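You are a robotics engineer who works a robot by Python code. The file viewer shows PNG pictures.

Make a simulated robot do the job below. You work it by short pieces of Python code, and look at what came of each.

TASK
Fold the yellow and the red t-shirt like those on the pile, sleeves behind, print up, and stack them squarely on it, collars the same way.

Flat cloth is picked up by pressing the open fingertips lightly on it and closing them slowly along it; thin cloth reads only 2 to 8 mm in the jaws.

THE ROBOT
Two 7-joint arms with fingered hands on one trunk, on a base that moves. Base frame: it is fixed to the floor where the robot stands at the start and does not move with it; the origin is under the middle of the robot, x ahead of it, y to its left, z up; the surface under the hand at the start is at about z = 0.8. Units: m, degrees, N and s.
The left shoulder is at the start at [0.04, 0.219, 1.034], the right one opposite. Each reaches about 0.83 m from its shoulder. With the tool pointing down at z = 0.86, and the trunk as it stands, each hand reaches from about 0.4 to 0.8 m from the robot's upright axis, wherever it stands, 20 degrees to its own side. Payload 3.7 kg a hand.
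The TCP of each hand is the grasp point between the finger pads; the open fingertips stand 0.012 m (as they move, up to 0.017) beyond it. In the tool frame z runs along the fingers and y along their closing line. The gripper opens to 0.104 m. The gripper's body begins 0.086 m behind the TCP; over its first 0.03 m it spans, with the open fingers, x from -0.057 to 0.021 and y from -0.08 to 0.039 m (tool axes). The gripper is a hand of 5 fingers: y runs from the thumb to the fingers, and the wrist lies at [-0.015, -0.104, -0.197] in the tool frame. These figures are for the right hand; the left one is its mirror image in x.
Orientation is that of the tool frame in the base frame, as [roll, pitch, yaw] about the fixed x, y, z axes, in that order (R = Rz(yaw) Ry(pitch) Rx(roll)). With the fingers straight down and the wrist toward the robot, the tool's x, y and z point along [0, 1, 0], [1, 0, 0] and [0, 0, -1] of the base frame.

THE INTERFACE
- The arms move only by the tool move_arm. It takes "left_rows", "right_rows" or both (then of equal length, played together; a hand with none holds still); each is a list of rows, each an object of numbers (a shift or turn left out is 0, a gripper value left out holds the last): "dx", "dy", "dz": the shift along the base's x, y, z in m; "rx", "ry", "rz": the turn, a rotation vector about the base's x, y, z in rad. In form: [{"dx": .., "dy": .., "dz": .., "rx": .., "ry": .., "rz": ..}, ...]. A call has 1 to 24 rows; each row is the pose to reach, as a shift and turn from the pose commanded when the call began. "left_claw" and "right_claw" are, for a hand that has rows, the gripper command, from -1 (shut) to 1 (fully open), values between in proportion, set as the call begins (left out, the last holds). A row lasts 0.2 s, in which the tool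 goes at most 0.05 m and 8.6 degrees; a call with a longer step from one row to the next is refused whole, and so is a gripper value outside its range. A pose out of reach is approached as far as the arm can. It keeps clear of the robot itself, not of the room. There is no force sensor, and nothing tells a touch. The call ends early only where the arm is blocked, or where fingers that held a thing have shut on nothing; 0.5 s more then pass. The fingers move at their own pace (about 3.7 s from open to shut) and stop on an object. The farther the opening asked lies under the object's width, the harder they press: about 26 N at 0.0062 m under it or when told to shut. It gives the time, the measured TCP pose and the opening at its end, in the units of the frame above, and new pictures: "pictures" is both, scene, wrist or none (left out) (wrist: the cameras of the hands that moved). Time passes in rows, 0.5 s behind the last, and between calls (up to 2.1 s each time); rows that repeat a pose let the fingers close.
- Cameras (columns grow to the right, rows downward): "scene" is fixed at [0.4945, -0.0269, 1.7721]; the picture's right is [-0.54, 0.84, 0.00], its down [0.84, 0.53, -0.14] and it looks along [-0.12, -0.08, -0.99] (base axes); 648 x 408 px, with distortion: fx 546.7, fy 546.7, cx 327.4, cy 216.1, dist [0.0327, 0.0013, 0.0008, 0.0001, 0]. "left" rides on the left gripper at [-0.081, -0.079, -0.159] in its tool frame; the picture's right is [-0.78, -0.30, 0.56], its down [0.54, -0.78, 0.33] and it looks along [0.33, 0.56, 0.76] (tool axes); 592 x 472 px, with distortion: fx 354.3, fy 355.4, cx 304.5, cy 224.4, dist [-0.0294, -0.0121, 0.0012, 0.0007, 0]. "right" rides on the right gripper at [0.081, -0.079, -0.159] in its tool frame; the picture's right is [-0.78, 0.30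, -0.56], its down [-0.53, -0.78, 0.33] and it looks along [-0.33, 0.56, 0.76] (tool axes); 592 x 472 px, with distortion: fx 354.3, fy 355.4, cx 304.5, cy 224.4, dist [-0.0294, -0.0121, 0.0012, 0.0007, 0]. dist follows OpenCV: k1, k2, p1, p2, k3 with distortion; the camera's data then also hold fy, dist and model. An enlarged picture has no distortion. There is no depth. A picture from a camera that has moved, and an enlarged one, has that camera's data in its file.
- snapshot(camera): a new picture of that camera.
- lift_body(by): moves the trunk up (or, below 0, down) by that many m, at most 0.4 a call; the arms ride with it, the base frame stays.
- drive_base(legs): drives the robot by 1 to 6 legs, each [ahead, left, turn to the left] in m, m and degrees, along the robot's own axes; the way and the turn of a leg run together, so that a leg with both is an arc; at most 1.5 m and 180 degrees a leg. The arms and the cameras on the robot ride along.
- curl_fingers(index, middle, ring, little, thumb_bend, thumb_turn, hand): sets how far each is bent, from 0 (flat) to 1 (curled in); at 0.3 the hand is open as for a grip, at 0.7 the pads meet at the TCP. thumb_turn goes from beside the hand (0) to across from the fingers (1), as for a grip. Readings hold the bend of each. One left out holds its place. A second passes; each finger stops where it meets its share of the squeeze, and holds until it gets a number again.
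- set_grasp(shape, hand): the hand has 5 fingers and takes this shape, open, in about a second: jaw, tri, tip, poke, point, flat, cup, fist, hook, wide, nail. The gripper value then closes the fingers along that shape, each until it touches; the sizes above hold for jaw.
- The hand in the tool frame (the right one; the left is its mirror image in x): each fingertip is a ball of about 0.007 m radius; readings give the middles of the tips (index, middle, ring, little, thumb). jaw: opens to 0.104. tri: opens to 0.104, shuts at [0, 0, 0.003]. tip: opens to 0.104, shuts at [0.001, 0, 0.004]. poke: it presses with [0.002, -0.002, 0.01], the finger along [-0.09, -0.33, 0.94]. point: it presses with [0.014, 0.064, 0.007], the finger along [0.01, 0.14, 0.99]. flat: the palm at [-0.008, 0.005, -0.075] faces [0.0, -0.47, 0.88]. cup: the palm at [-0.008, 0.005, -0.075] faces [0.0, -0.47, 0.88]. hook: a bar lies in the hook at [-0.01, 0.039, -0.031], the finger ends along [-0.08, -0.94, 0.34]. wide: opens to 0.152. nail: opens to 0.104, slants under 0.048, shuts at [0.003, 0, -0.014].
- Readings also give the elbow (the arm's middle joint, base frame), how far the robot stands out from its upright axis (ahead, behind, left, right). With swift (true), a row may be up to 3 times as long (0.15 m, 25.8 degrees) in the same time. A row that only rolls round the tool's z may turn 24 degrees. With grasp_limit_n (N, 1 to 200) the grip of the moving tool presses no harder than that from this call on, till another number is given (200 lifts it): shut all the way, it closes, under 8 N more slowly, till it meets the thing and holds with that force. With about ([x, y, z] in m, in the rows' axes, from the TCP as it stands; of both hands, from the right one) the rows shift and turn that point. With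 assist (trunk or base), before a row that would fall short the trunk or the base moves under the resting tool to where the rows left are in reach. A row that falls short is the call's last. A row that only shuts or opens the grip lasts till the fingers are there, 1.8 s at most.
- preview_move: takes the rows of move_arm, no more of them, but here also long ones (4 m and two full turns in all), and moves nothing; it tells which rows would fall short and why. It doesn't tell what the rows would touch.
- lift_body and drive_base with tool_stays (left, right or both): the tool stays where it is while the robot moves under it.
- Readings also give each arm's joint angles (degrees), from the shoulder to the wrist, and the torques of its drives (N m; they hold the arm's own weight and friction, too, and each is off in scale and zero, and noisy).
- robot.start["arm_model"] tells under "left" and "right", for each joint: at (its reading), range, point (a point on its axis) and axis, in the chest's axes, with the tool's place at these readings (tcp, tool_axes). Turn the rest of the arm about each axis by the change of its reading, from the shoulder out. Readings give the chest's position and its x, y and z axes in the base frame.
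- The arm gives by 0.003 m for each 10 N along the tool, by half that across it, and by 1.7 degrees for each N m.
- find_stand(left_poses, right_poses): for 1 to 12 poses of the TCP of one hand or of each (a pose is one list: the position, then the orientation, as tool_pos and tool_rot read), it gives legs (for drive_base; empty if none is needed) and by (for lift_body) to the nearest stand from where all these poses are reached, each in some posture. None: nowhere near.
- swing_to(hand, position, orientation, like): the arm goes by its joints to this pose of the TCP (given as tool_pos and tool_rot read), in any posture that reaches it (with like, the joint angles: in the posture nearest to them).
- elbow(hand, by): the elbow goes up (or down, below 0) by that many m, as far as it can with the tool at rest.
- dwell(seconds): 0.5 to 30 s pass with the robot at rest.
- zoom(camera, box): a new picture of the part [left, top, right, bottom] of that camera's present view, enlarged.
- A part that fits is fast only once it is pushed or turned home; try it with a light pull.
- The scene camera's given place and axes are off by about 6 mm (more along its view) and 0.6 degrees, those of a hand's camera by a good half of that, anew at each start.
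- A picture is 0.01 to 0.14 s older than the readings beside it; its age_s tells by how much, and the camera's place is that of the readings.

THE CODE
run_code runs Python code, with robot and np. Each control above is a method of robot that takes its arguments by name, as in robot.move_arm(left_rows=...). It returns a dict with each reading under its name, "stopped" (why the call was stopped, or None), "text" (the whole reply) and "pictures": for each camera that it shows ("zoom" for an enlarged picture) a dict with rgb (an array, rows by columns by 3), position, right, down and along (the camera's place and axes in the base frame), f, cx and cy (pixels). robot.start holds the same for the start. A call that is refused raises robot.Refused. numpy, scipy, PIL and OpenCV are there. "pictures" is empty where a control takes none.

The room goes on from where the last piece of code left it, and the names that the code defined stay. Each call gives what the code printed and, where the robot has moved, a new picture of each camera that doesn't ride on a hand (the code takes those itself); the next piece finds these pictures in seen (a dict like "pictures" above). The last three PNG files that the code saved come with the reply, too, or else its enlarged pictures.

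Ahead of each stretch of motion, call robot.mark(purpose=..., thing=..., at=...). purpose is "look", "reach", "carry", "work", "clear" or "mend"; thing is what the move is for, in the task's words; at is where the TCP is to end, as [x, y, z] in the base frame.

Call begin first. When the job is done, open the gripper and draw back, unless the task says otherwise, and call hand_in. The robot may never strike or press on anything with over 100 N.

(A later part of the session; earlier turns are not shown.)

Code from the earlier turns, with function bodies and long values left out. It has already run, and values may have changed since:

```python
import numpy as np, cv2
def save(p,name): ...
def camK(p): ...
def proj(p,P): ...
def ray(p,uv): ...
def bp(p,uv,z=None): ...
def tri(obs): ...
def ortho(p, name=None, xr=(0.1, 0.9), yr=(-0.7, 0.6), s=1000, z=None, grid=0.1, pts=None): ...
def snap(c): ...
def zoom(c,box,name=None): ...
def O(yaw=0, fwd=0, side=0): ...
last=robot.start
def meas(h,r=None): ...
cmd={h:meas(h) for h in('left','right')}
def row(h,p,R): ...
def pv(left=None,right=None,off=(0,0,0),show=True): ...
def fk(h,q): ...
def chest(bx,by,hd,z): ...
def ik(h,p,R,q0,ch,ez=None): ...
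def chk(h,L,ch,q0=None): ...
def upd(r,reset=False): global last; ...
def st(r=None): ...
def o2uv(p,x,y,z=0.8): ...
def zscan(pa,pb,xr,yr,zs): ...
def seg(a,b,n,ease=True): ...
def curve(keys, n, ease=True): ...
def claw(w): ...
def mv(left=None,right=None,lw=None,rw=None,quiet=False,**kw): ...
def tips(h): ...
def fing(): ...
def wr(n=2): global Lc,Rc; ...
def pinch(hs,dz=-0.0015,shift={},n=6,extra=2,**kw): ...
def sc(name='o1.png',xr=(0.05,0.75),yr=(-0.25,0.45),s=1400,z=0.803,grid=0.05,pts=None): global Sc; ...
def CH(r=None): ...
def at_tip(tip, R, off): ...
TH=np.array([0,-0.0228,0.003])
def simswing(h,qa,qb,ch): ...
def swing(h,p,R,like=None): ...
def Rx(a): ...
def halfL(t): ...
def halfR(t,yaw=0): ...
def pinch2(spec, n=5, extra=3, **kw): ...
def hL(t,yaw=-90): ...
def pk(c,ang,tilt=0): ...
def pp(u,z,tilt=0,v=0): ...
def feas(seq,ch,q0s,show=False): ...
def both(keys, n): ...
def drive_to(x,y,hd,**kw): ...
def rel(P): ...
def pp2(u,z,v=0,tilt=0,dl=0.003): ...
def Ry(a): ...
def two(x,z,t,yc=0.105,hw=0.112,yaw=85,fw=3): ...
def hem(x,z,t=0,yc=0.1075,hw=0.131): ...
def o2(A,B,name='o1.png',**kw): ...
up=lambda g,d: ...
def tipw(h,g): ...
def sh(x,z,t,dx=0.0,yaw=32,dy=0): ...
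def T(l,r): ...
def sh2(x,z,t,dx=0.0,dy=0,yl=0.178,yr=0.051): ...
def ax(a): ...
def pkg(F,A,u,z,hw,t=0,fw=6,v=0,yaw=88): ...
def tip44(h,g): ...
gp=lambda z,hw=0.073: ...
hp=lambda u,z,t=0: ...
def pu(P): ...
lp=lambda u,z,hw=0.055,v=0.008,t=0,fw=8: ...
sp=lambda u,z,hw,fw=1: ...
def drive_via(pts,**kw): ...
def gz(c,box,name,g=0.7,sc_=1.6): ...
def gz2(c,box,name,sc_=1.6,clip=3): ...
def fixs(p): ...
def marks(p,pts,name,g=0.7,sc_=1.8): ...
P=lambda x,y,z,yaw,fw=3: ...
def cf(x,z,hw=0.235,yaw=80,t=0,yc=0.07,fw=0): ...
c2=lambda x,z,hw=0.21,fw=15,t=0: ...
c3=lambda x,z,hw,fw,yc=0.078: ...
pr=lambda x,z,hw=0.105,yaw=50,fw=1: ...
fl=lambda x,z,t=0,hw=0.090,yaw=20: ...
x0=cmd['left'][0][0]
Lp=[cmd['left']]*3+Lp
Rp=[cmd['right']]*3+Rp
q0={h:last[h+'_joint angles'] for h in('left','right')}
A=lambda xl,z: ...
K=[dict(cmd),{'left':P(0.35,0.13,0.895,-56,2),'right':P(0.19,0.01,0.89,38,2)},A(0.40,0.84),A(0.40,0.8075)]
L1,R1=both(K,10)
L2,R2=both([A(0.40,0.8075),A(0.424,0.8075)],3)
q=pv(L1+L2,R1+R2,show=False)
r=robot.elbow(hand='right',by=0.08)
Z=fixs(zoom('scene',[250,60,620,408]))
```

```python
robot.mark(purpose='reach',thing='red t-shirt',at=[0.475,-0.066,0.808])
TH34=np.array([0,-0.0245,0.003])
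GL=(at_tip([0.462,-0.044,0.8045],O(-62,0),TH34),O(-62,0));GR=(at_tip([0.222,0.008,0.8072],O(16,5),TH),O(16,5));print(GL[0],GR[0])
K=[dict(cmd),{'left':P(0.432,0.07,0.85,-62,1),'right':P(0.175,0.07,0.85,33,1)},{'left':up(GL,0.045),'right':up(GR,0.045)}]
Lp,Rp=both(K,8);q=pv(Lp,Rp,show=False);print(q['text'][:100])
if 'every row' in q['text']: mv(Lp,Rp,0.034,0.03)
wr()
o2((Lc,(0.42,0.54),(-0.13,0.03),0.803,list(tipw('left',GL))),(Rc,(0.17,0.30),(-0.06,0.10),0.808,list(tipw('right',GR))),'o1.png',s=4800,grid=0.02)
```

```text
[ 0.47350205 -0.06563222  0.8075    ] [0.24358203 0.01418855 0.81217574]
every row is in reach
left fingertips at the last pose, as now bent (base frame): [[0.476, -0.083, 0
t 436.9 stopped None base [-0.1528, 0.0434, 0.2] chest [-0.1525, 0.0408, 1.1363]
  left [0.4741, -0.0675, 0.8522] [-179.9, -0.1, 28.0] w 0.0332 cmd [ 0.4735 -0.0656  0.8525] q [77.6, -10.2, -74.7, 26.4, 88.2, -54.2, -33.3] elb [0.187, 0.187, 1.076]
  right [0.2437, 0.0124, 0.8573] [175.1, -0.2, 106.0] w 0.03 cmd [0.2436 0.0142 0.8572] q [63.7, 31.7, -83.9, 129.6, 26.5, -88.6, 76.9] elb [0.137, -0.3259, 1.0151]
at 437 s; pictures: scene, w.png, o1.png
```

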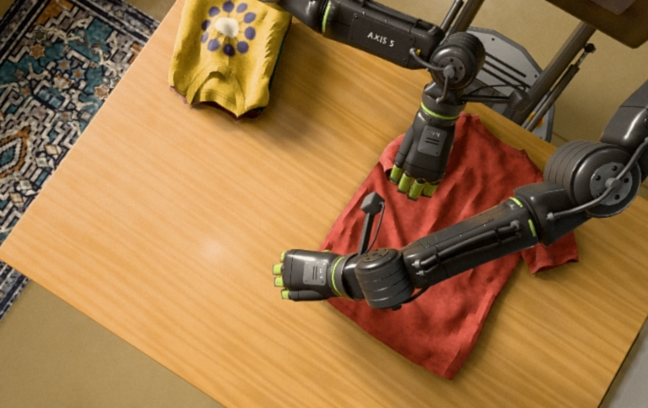

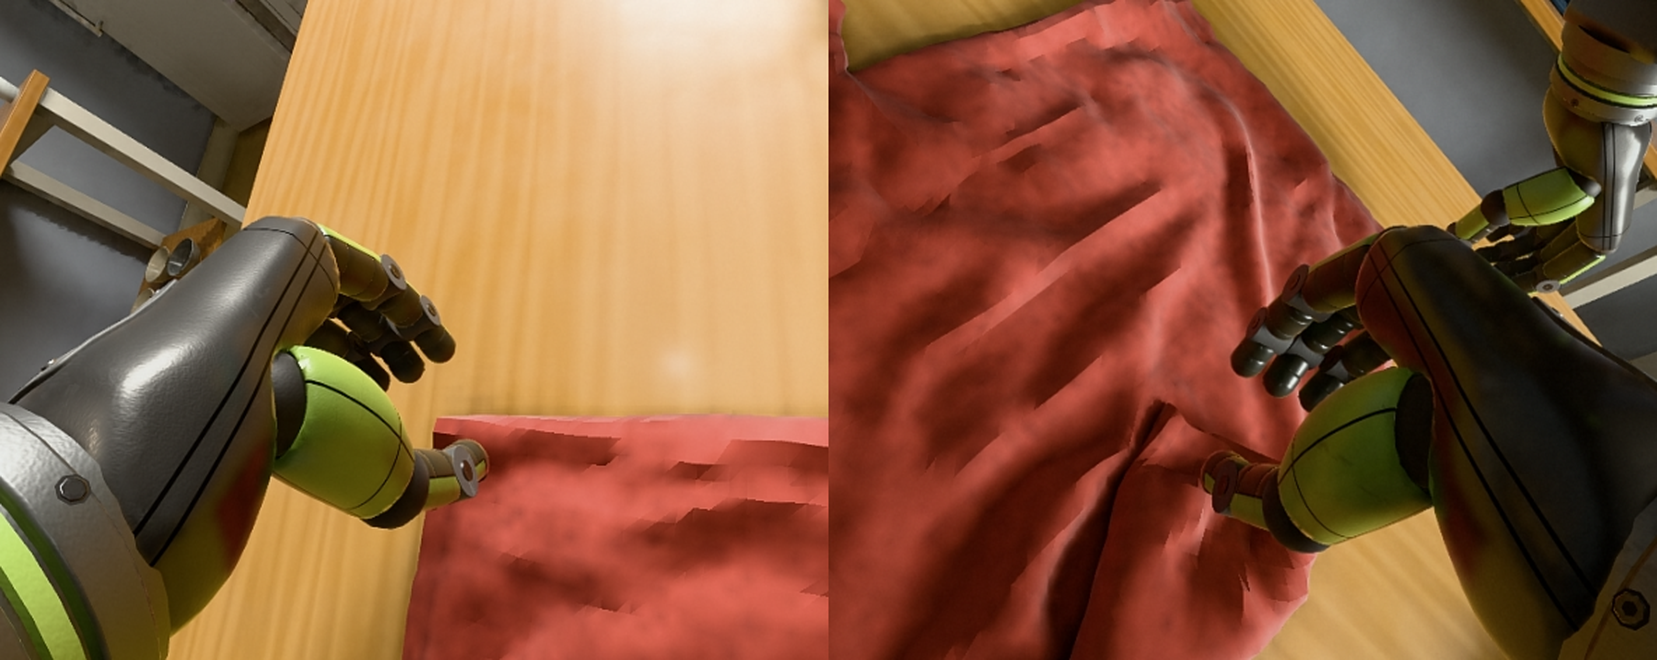

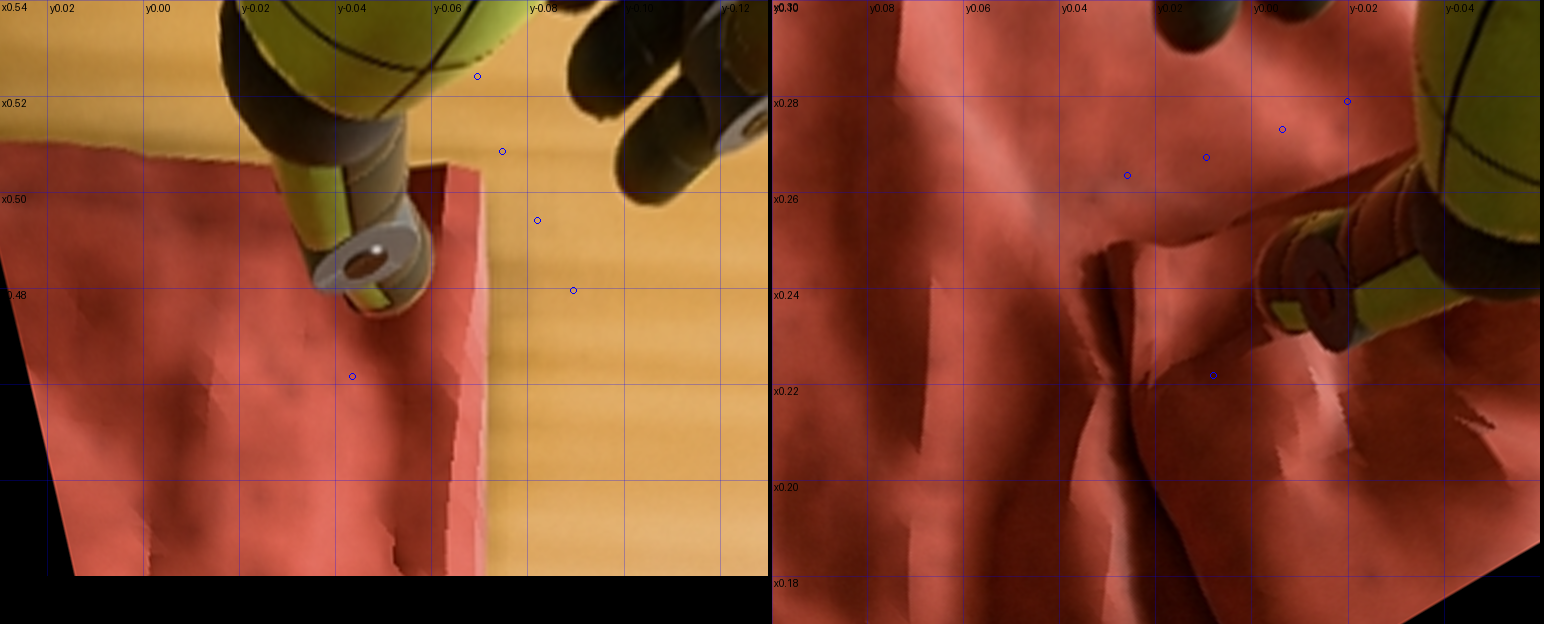

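```python
r=robot.lift_body(by=-0.03);upd(r,True)
GL=(GL[0]+[0.003,0,0],GL[1])
Lp,Rp=both([dict(cmd),{'left':up(GL,-0.0005),'right':GR}],2);q=pv(Lp,Rp,show=False);print(q['text'][:100])
mv(Lp,Rp);print(tips('left'));print(tips('right'))
robot.mark(purpose='work',thing='red t-shirt',at=[0.47,0.03,0.83])
pinch2({'left':(-0.0005,-0.014),'right':(-0.0012,-0.011)},6,3,quiet=True);print(tips('left'));print(tips('right'))
A={'left':(cmd['left'][0]+[0,0.008,0.03],O(-62,6)),'right':(cmd['right'][0]+[-0.006,0.012,0.035],O(20,4))}
Lp,Rp=both([dict(cmd),A],3);mv(Lp,Rp);wr()
```

```text
every row is in reach
left fingertips at the last pose, as now bent (base frame): [[0.482, -0.088, 0
t 438.9 stopped None base [-0.1528, 0.0434, 0.2] chest [-0.1543, 0.0421, 1.1057]
  left [0.4753, -0.0659, 0.8095] [180.0, -0.1, 28.1] w 0.034 cmd [ 0.4765 -0.0656  0.807 ] q [77.0, -12.4, -74.4, 21.1, 89.7, -53.1, -37.3] elb [0.1831, 0.1761, 1.0431]
  right [0.2425, 0.0143, 0.8134] [175.0, 0.1, 106.0] w 0.03 cmd [0.2436 0.0142 0.8122] q [62.1, 31.6, -85.1, 128.4, 24.1, -87.3, 76.9] elb [0.134, -0.325, 0.977]
[[ 0.4813 -0.0897  0.8056]
 [ 0.4958 -0.0823  0.8054]
 [ 0.5103 -0.075   0.8098]
 [ 0.5258 -0.0696  0.8218]
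 [ 0.4634 -0.0438  0.8069]]
[[ 0.2623  0.026   0.8117]
 [ 0.2662  0.0096  0.8111]
 [ 0.272  -0.0063  0.8156]
 [ 0.2778 -0.0199  0.8278]
 [ 0.2207  0.008   0.8084]]
[[ 0.4644 -0.0608  0.8041]
 [ 0.4786 -0.0528  0.8048]
 [ 0.4945 -0.0396  0.8094]
 [ 0.5063 -0.0336  0.8217]
 [ 0.465  -0.0461  0.8056]]
[[ 0.2365  0.0205  0.8081]
 [ 0.241   0.0065  0.8072]
 [ 0.2404 -0.0155  0.8119]
 [ 0.2462 -0.0292  0.8258]
 [ 0.2266  0.0102  0.8077]]
t 442.9 stopped None base [-0.1528, 0.0434, 0.2] chest [-0.1527, 0.0424, 1.1062]
  left [0.4694, -0.0442, 0.8371] [174.0, -0.1, 28.0] w 0.0 cmd [ 0.4699 -0.0453  0.8365] q [77.0, 2.9, -79.5, 47.1, 90.9, -47.9, -25.7] elb [0.195, 0.2591, 1.0389]
  right [0.2272, 0.0244, 0.8457] [176.0, -0.1, 109.9] w 0.0 cmd [0.227  0.0232 0.846 ] q [65.8, 30.3, -82.7, 132.1, 30.7, -90.3, 75.3] elb [0.1448, -0.3191, 0.993]
at 443 s; pictures: scene, w.png
```

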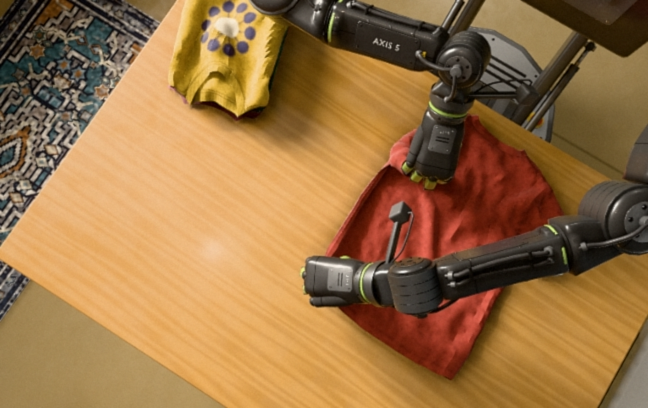

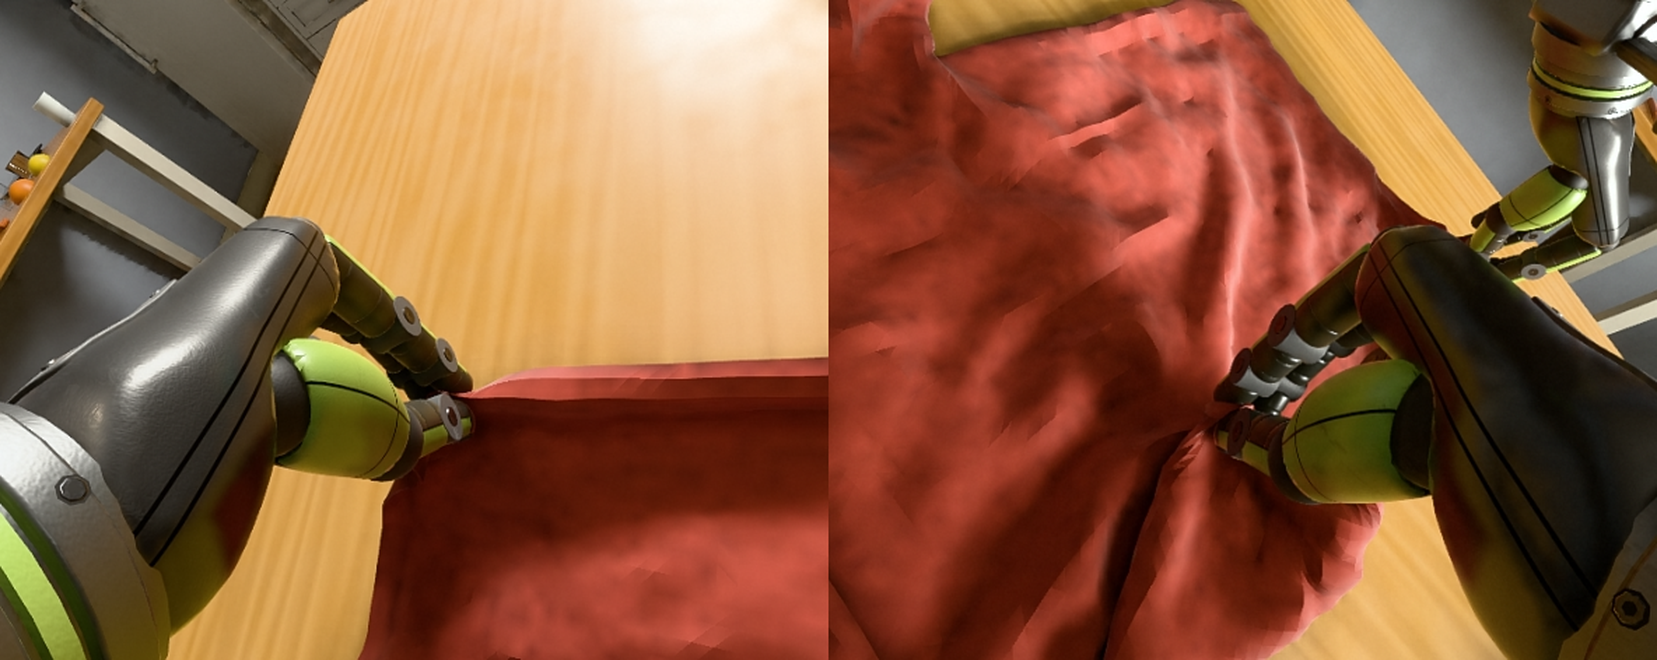

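```python
z1=gz2('right',[180,200,400,400],'z1.png',clip=2,sc_=1.8);z2=gz2('scene',[350,110,500,220],'z2.png',clip=2)
```

```text
at 443 s; pictures: z1.png, z2.png
```

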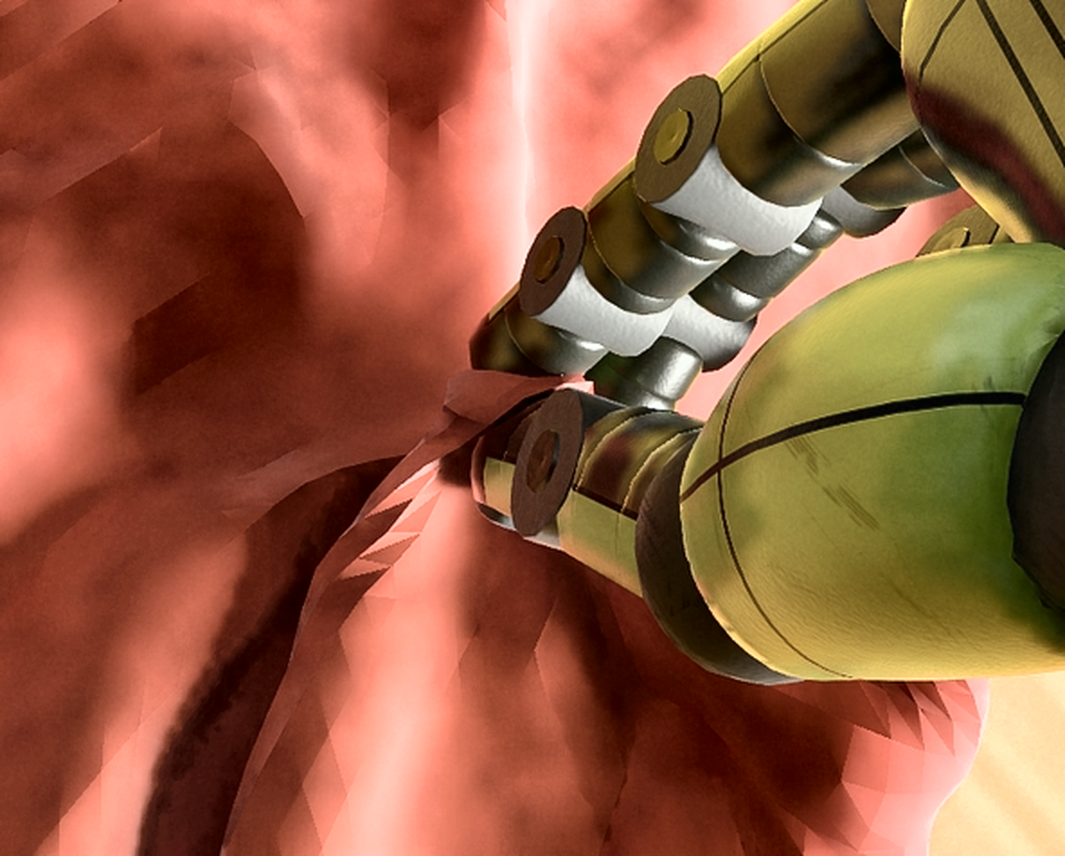

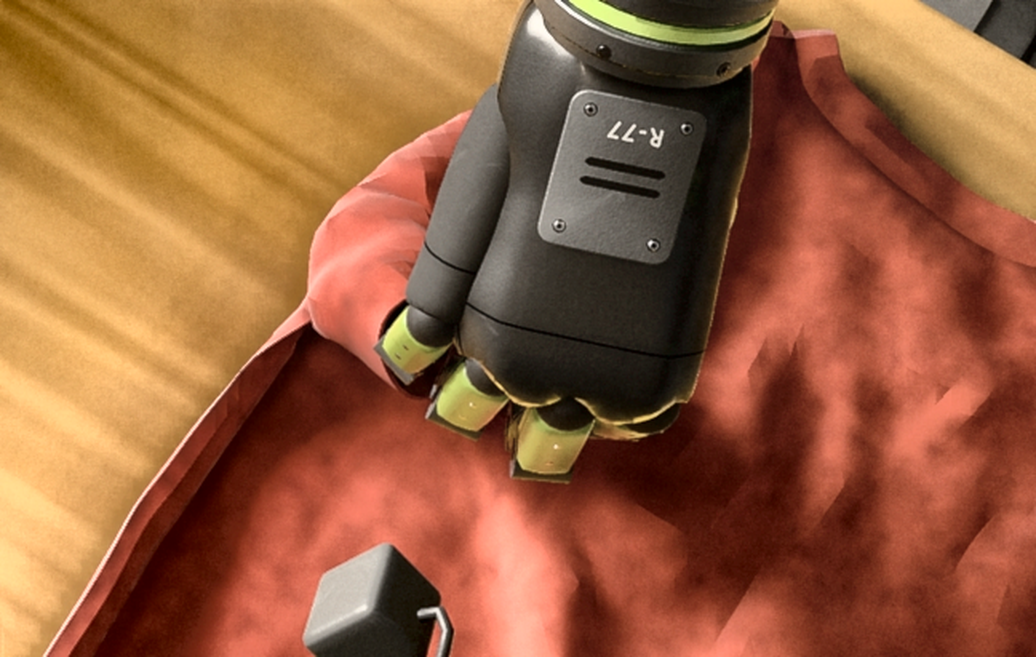

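```python
robot.mark(purpose='mend',thing='red t-shirt',at=[0.245,0.0,0.85])
p,R=cmd['right']
Rp=[(p+[0,0,-0.006],R)]*3+curve([(p+[0,0,-0.006],R),P(0.245,0.003,0.862,14,4)],3)
mv(None,Rp,None,0.026);wr()
z1=gz2('right',[180,220,400,420],'z1.png',clip=2,sc_=1.8);z2=gz2('scene',[350,110,500,220],'z2.png',clip=2)
```

```text
t 444.6 stopped None base [-0.1528, 0.0434, 0.2] chest [-0.1527, 0.0423, 1.1062]
  left [0.4692, -0.0437, 0.836] [174.0, -0.1, 28.0] w 0.0 cmd [ 0.4699 -0.0453  0.8365] q [76.9, 3.0, -79.5, 47.2, 90.9, -47.9, -25.8] elb [0.1949, 0.2601, 1.038]
  right [0.2456, 0.0035, 0.8618] [176.0, -0.4, 103.9] w 0.0267 cmd [0.245 0.003 0.862] q [67.0, 32.3, -79.3, 131.5, 33.4, -92.9, 76.8] elb [0.1431, -0.3289, 1.0012]
at 445 s; pictures: scene, w.png, z1.png, z2.png
```

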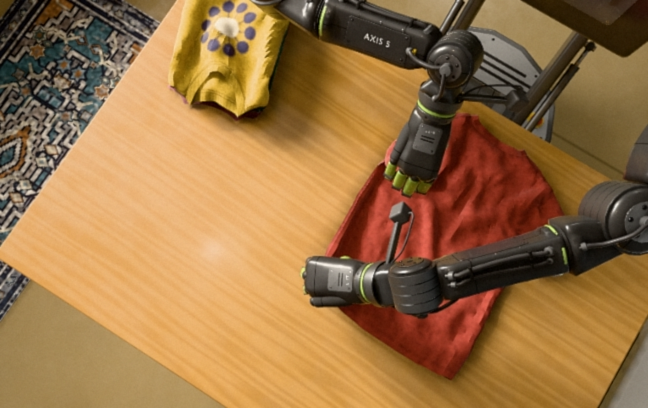

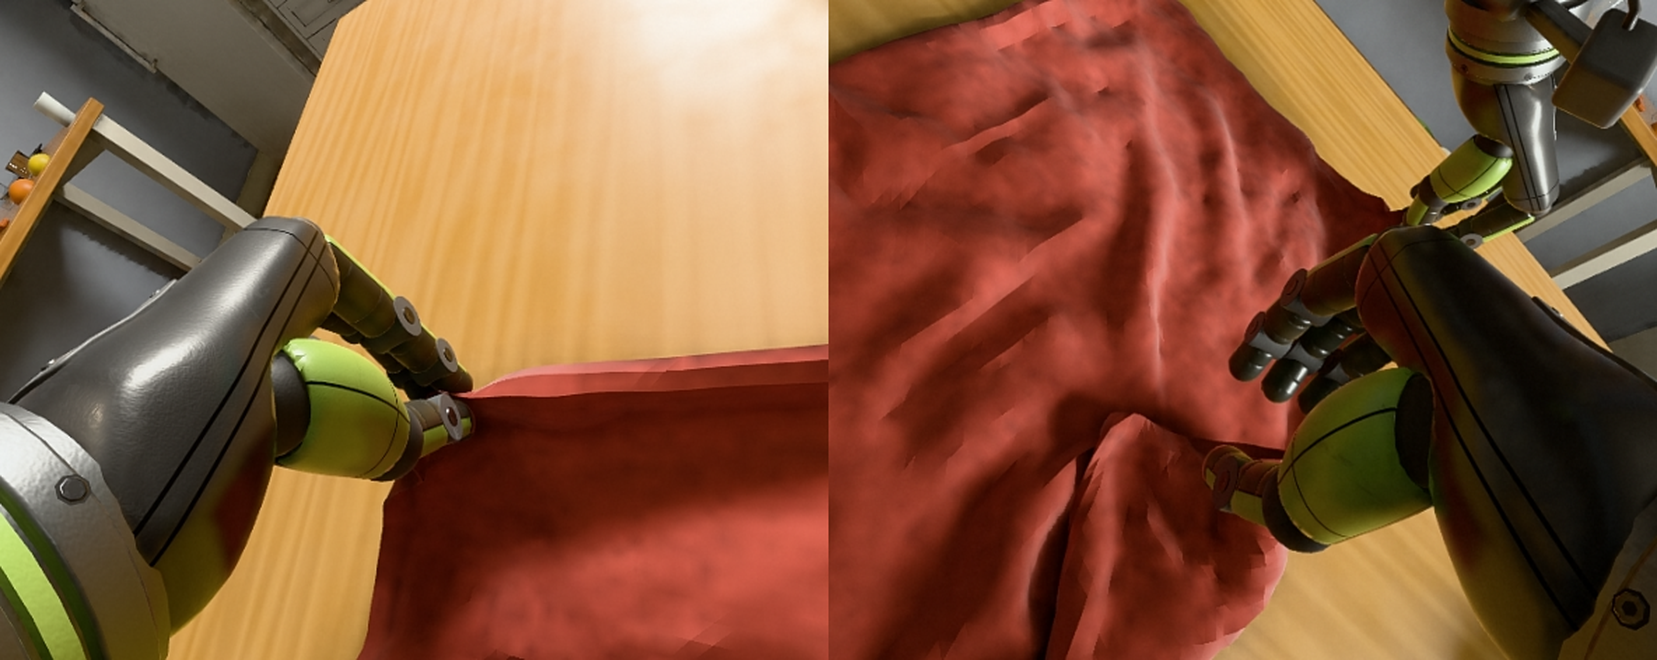

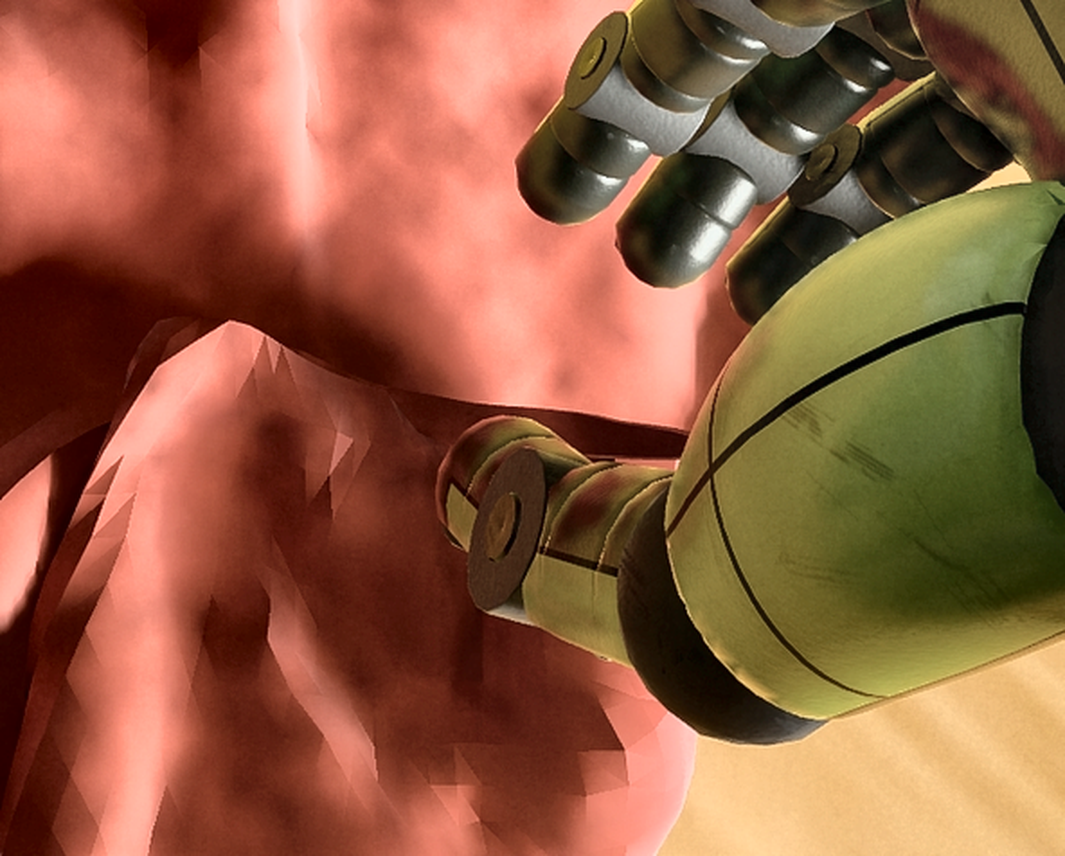

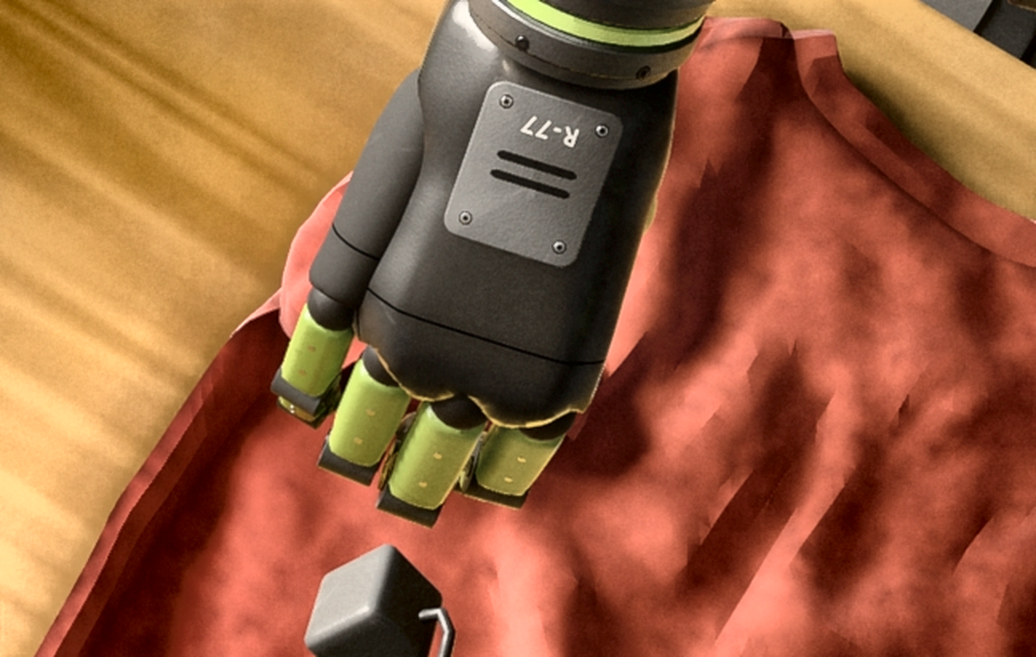

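```python
zA=z1
for z in(0.81,0.82,0.83): print(z,bp(zA,np.array([(232,320),(130,400),(50,600)])/1.8,z))
mv(None,seg(cmd['right'],P(0.24,0.028,0.862,40,3),4));wr()
z1=gz2('right',[180,220,400,420],'z1.png',clip=2,sc_=1.8)
```

```text
0.81 [[0.2374 0.029  0.81  ]
 [0.2189 0.033  0.81  ]
 [0.1932 0.0244 0.81  ]]
0.82 [[0.2327 0.0306 0.82  ]
 [0.215  0.0343 0.82  ]
 [0.1906 0.0262 0.82  ]]
0.83 [[0.228  0.0321 0.83  ]
 [0.2112 0.0357 0.83  ]
 [0.188  0.0279 0.83  ]]
t 445.9 stopped None base [-0.1528, 0.0434, 0.2] chest [-0.1527, 0.0422, 1.105]
  left [0.4693, -0.0437, 0.8361] [174.0, -0.1, 28.0] w 0.0 cmd [ 0.4699 -0.0453  0.8365] q [77.0, 3.1, -79.5, 47.3, 90.9, -48.0, -25.7] elb [0.1949, 0.2601, 1.038]
  right [0.2411, 0.0285, 0.8618] [176.8, 0.1, 129.9] w 0.0267 cmd [0.24  0.028 0.862] q [70.2, 36.0, -80.1, 128.1, 44.8, -72.4, 52.5] elb [0.1379, -0.3461, 1.0179]
at 446 s; pictures: scene, w.png, z1.png
```

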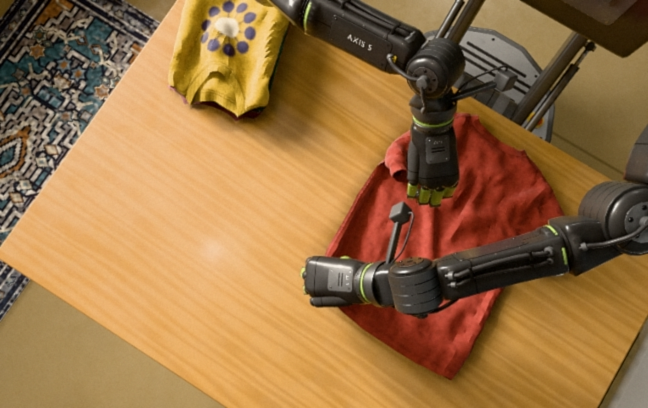

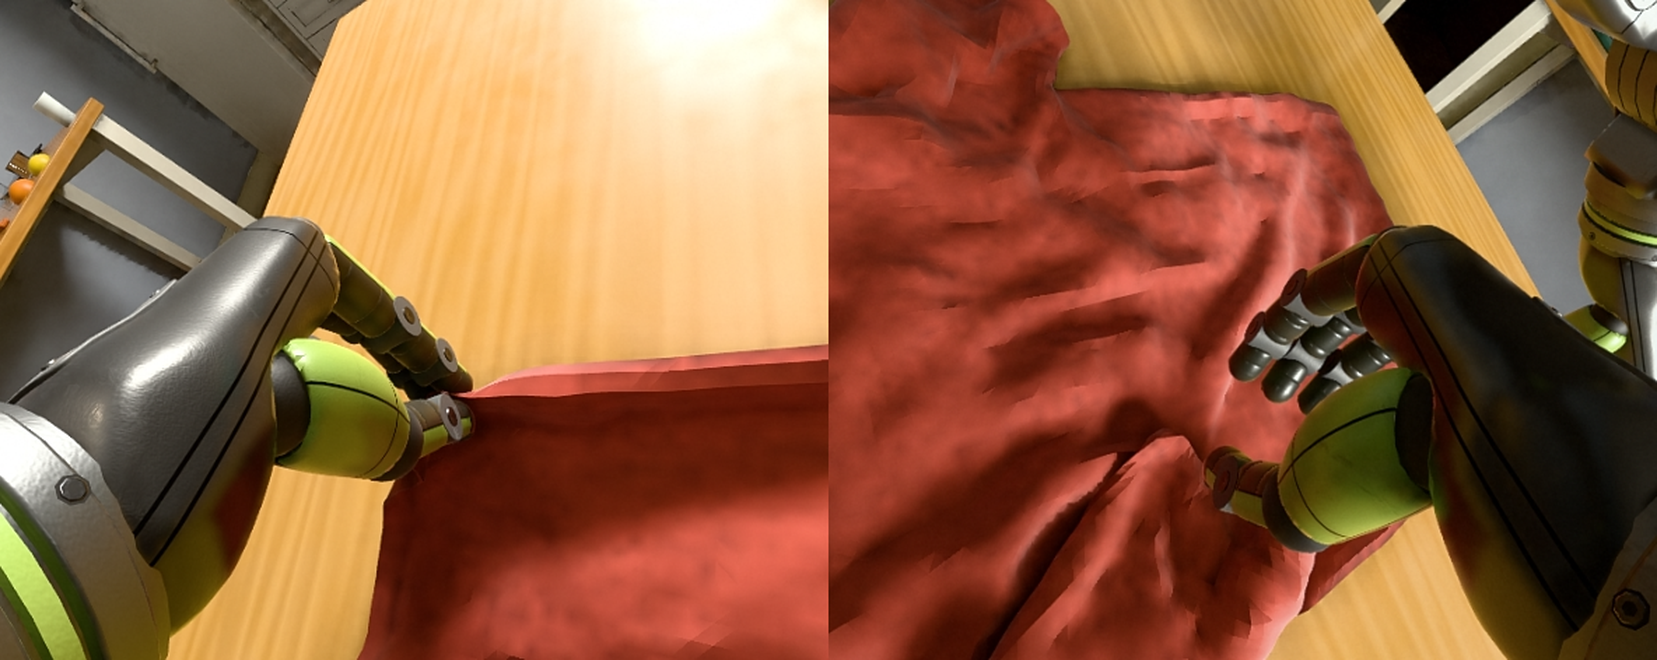

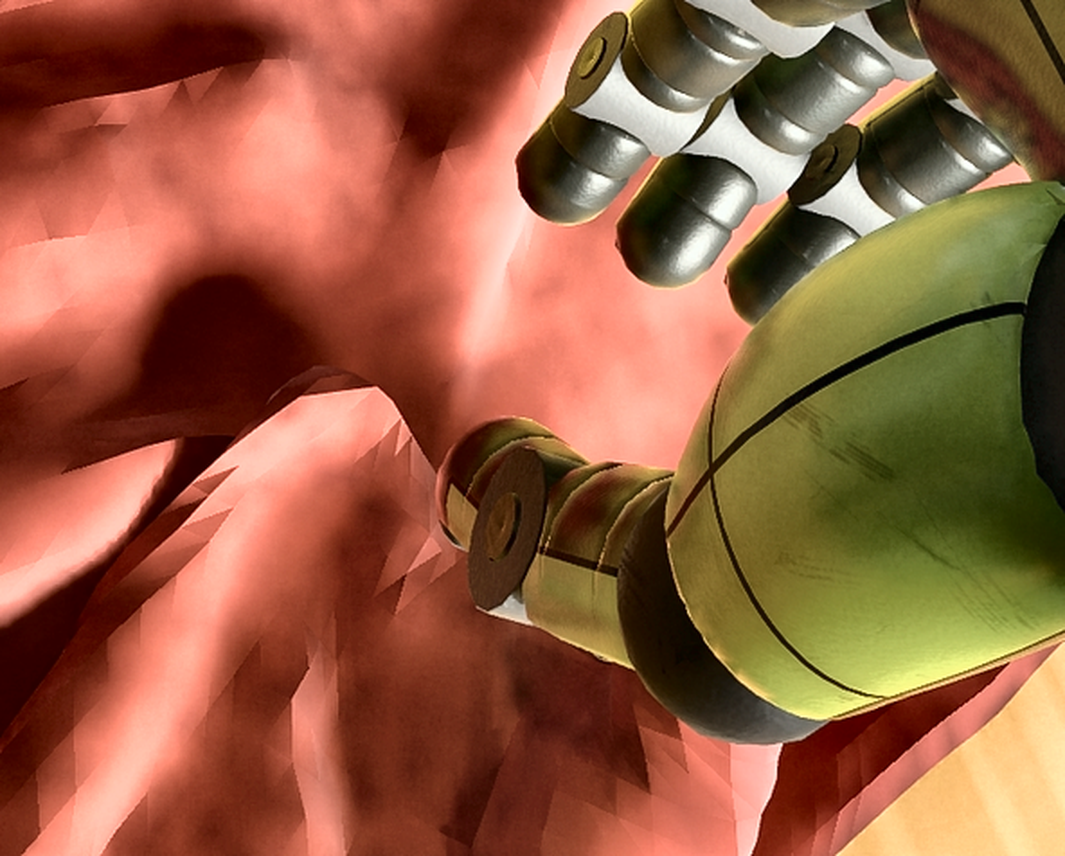

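```python
for n,a,b in(('corner',(232,320),(378,387)),('corner2',(268,340),(402,425)),('in',(332,520),(397,613)),('seam',(122,458),(237,468)),('seam2',(108,492),(212,515)),('back ridge',(52,456),(175,440)),('mid',(270,638),(293,718)),('bk',(308,125),(505,262))):
    print(n,tri([(zA,np.array(a)/1.8),(z1,np.array(b)/1.8)]))
```

```text
corner (array([0.236 , 0.0292, 0.8149]), [0.0009, 0.0009])
corner2 (array([0.2397, 0.0223, 0.8101]), [0.001, 0.001])
in (array([2.236e-01, 2.000e-04, 8.158e-01]), [0.0012, 0.0012])
seam (array([0.2136, 0.0279, 0.8089]), [0.0011, 0.0011])
seam2 (array([0.2165, 0.0226, 0.7869]), [0.0015, 0.0015])
back ridge (array([0.2092, 0.0349, 0.804 ]), [0.0008, 0.0008])
mid (array([ 0.213 , -0.0083,  0.7946]), [0.0012, 0.0012])
bk (array([0.2779, 0.0379, 0.7991]), [0.0007, 0.0007])
at 446 s; pictures: none, as the robot has not moved
```

```python
g=P(0.228,0.024,0.8138,40,3)
mv(None,seg(cmd['right'],g,3),None,0.027,quiet=True);print(tips('right'))
pinch2({'right':(0,-0.003)},5,2,quiet=True);print(tips('right'))
mv(None,seg(cmd['right'],P(0.221,0.035,0.848,42,3),3));wr()
z1=gz2('right',[180,200,400,400],'z1.png',clip=2,sc_=1.8)
```

```text
[[0.2411 0.0428 0.8106]
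 [0.2519 0.0295 0.8106]
 [0.2628 0.017  0.8143]
 [0.274  0.0051 0.8268]
 [0.2126 0.0108 0.8097]]
[[ 0.2257  0.0318  0.8084]
 [ 0.2335  0.0132  0.8089]
 [ 0.2439  0.0012  0.8119]
 [ 0.2533 -0.0096  0.8257]
 [ 0.2221  0.0177  0.8103]]
t 450.8 stopped None base [-0.1528, 0.0434, 0.2] chest [-0.1529, 0.0424, 1.105]
  left [0.4692, -0.0436, 0.8361] [174.0, -0.1, 28.0] w 0.0 cmd [ 0.4699 -0.0453  0.8365] q [77.0, 3.1, -79.5, 47.2, 90.9, -48.0, -25.7] elb [0.1949, 0.2601, 1.038]
  right [0.2211, 0.0364, 0.8478] [176.9, -0.2, 132.1] w 0.0 cmd [0.221 0.035 0.848] q [67.2, 35.3, -81.0, 130.1, 41.7, -72.6, 52.7] elb [0.135, -0.3431, 1.0041]
at 451 s; pictures: scene, w.png, z1.png
```

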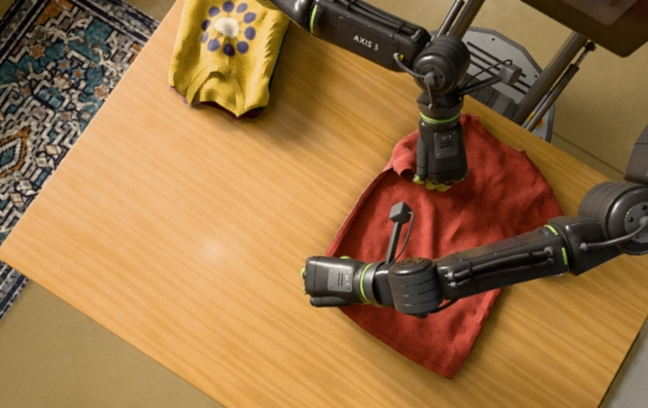

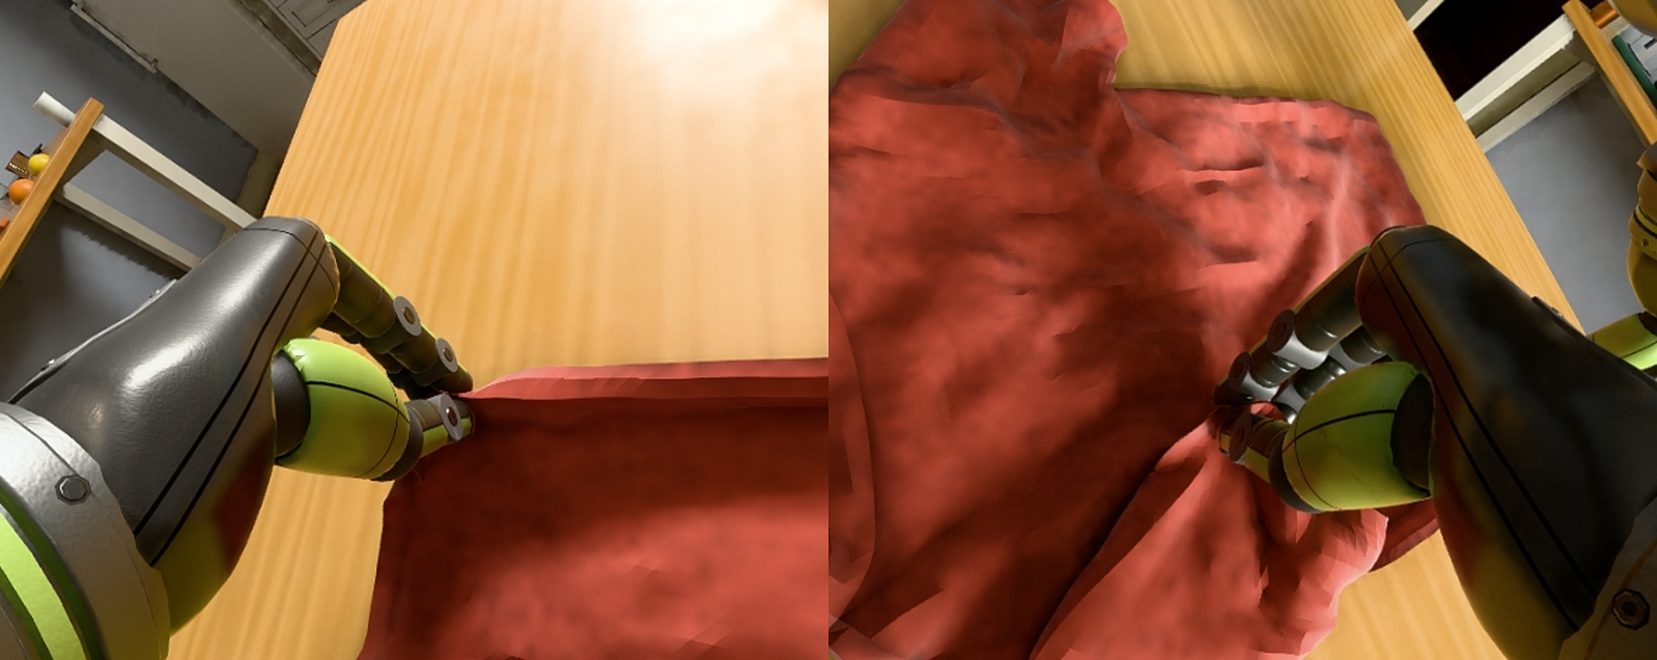

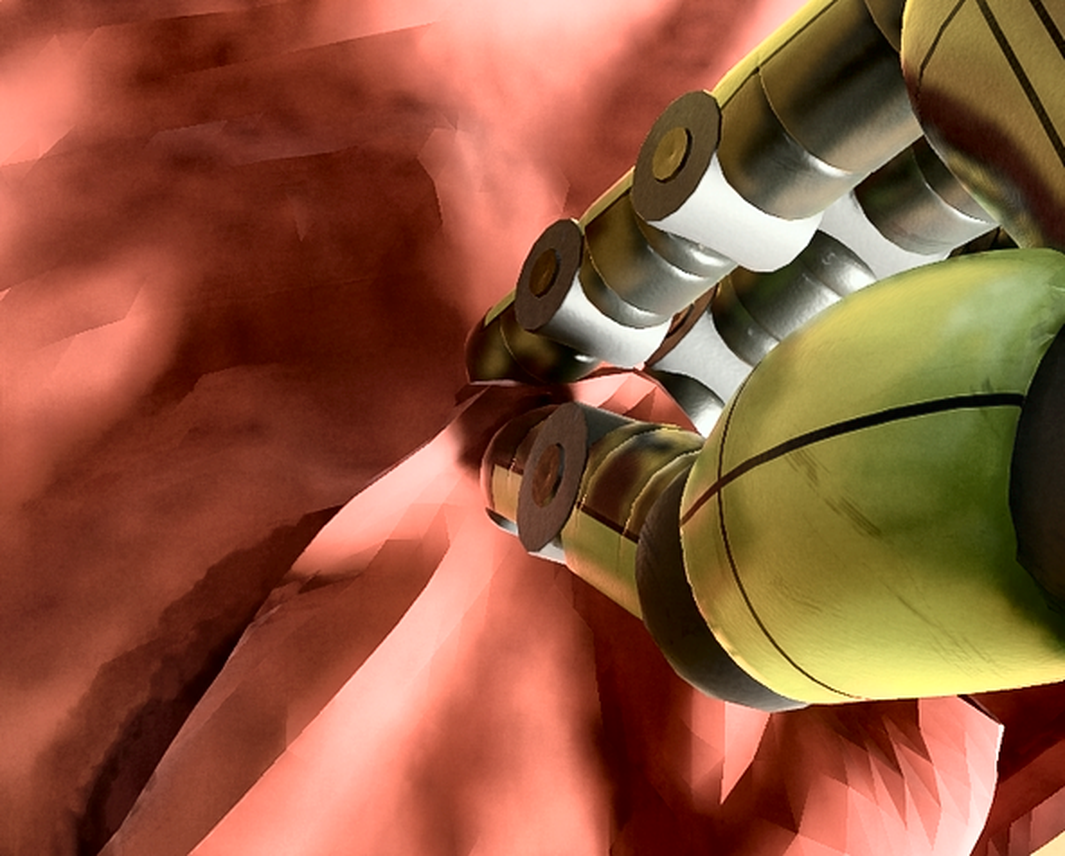

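```python
robot.mark(purpose='work',thing='red t-shirt',at=[0.47,0.026,0.826])
Q=lambda x,y,z,a,yaw,fw=0:(np.array([x,y,z]),Rx(a)*O(yaw,fw))
K=[dict(cmd),{'left':Q(0.47,-0.012,0.853,-20,-62),'right':P(0.20,0.075,0.872,50,2)},{'left':Q(0.47,0.012,0.845,-32,-62),'right':P(0.186,0.108,0.858,56,0)},{'left':Q(0.47,0.024,0.828,-40,-62),'right':P(0.178,0.124,0.835,58,0)}]
q0={h:last[h+'_joint angles'] for h in('left','right')}
print(feas(K[1:],chest(-0.153,0.042,0,1.105),q0,True))
Lp,Rp=both(K,9);q=pv(Lp,Rp,show=False);print(q['text'][:100])
if 'every row' in q['text']: mv(Lp,Rp)
wr();Z=fixs(zoom('scene',[250,60,620,408]));ortho(Z,'o1.png',xr=(0.03,0.58),yr=(-0.15,0.36),s=1800,z=0.805,grid=0.05)
```

```text
left [ 0.47  -0.012  0.853] err 0.000 0.0 [ 70  11 -68  50 103 -48 -38] elb [0.18 0.3  1.01]
left [0.47  0.012 0.845] err 0.000 0.0 [ 62  14 -57  49 112 -49 -52] elb [0.17 0.32 0.97]
left [0.47  0.024 0.828] err 0.000 0.0 [ 57  13 -50  43 119 -53 -65] elb [0.16 0.32 0.95]
right [0.2   0.075 0.872] err 0.000 0.0 [ 71  28 -80 128  48 -74  49] elb [ 0.16 -0.31  1.02]
right [0.186 0.108 0.858] err 0.000 0.0 [ 71  22 -83 124  49 -73  46] elb [ 0.17 -0.28  1.01]
right [0.178 0.124 0.835] err 0.000 0.0 [ 69  19 -85 122  46 -71  45] elb [ 0.17 -0.26  1.  ]
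(np.float64(0.0), {'left': (34, np.float64(0.95)), 'right': (16, np.float64(1.0))})
every row is in reach
left fingertips at the last pose, as now bent (base frame): [[0.465, 0.017, 0.
t 453.9 stopped None base [-0.1528, 0.0434, 0.2] chest [-0.1529, 0.0435, 1.1057]
  left [0.4695, 0.0256, 0.8286] [143.4, 17.5, 22.0] w 0.0 cmd [0.47  0.024 0.828] q [57.3, 13.0, -49.4, 44.5, 118.8, -52.6, -63.9] elb [0.154, 0.319, 0.9478]
  right [0.1792, 0.1246, 0.8346] [179.9, 0.1, 148.0] w 0.0 cmd [0.178 0.124 0.835] q [68.7, 19.2, -85.4, 122.3, 45.6, -71.4, 45.4] elb [0.1709, -0.261, 0.997]
at 454 s; pictures: scene, w.png, o1.png
```

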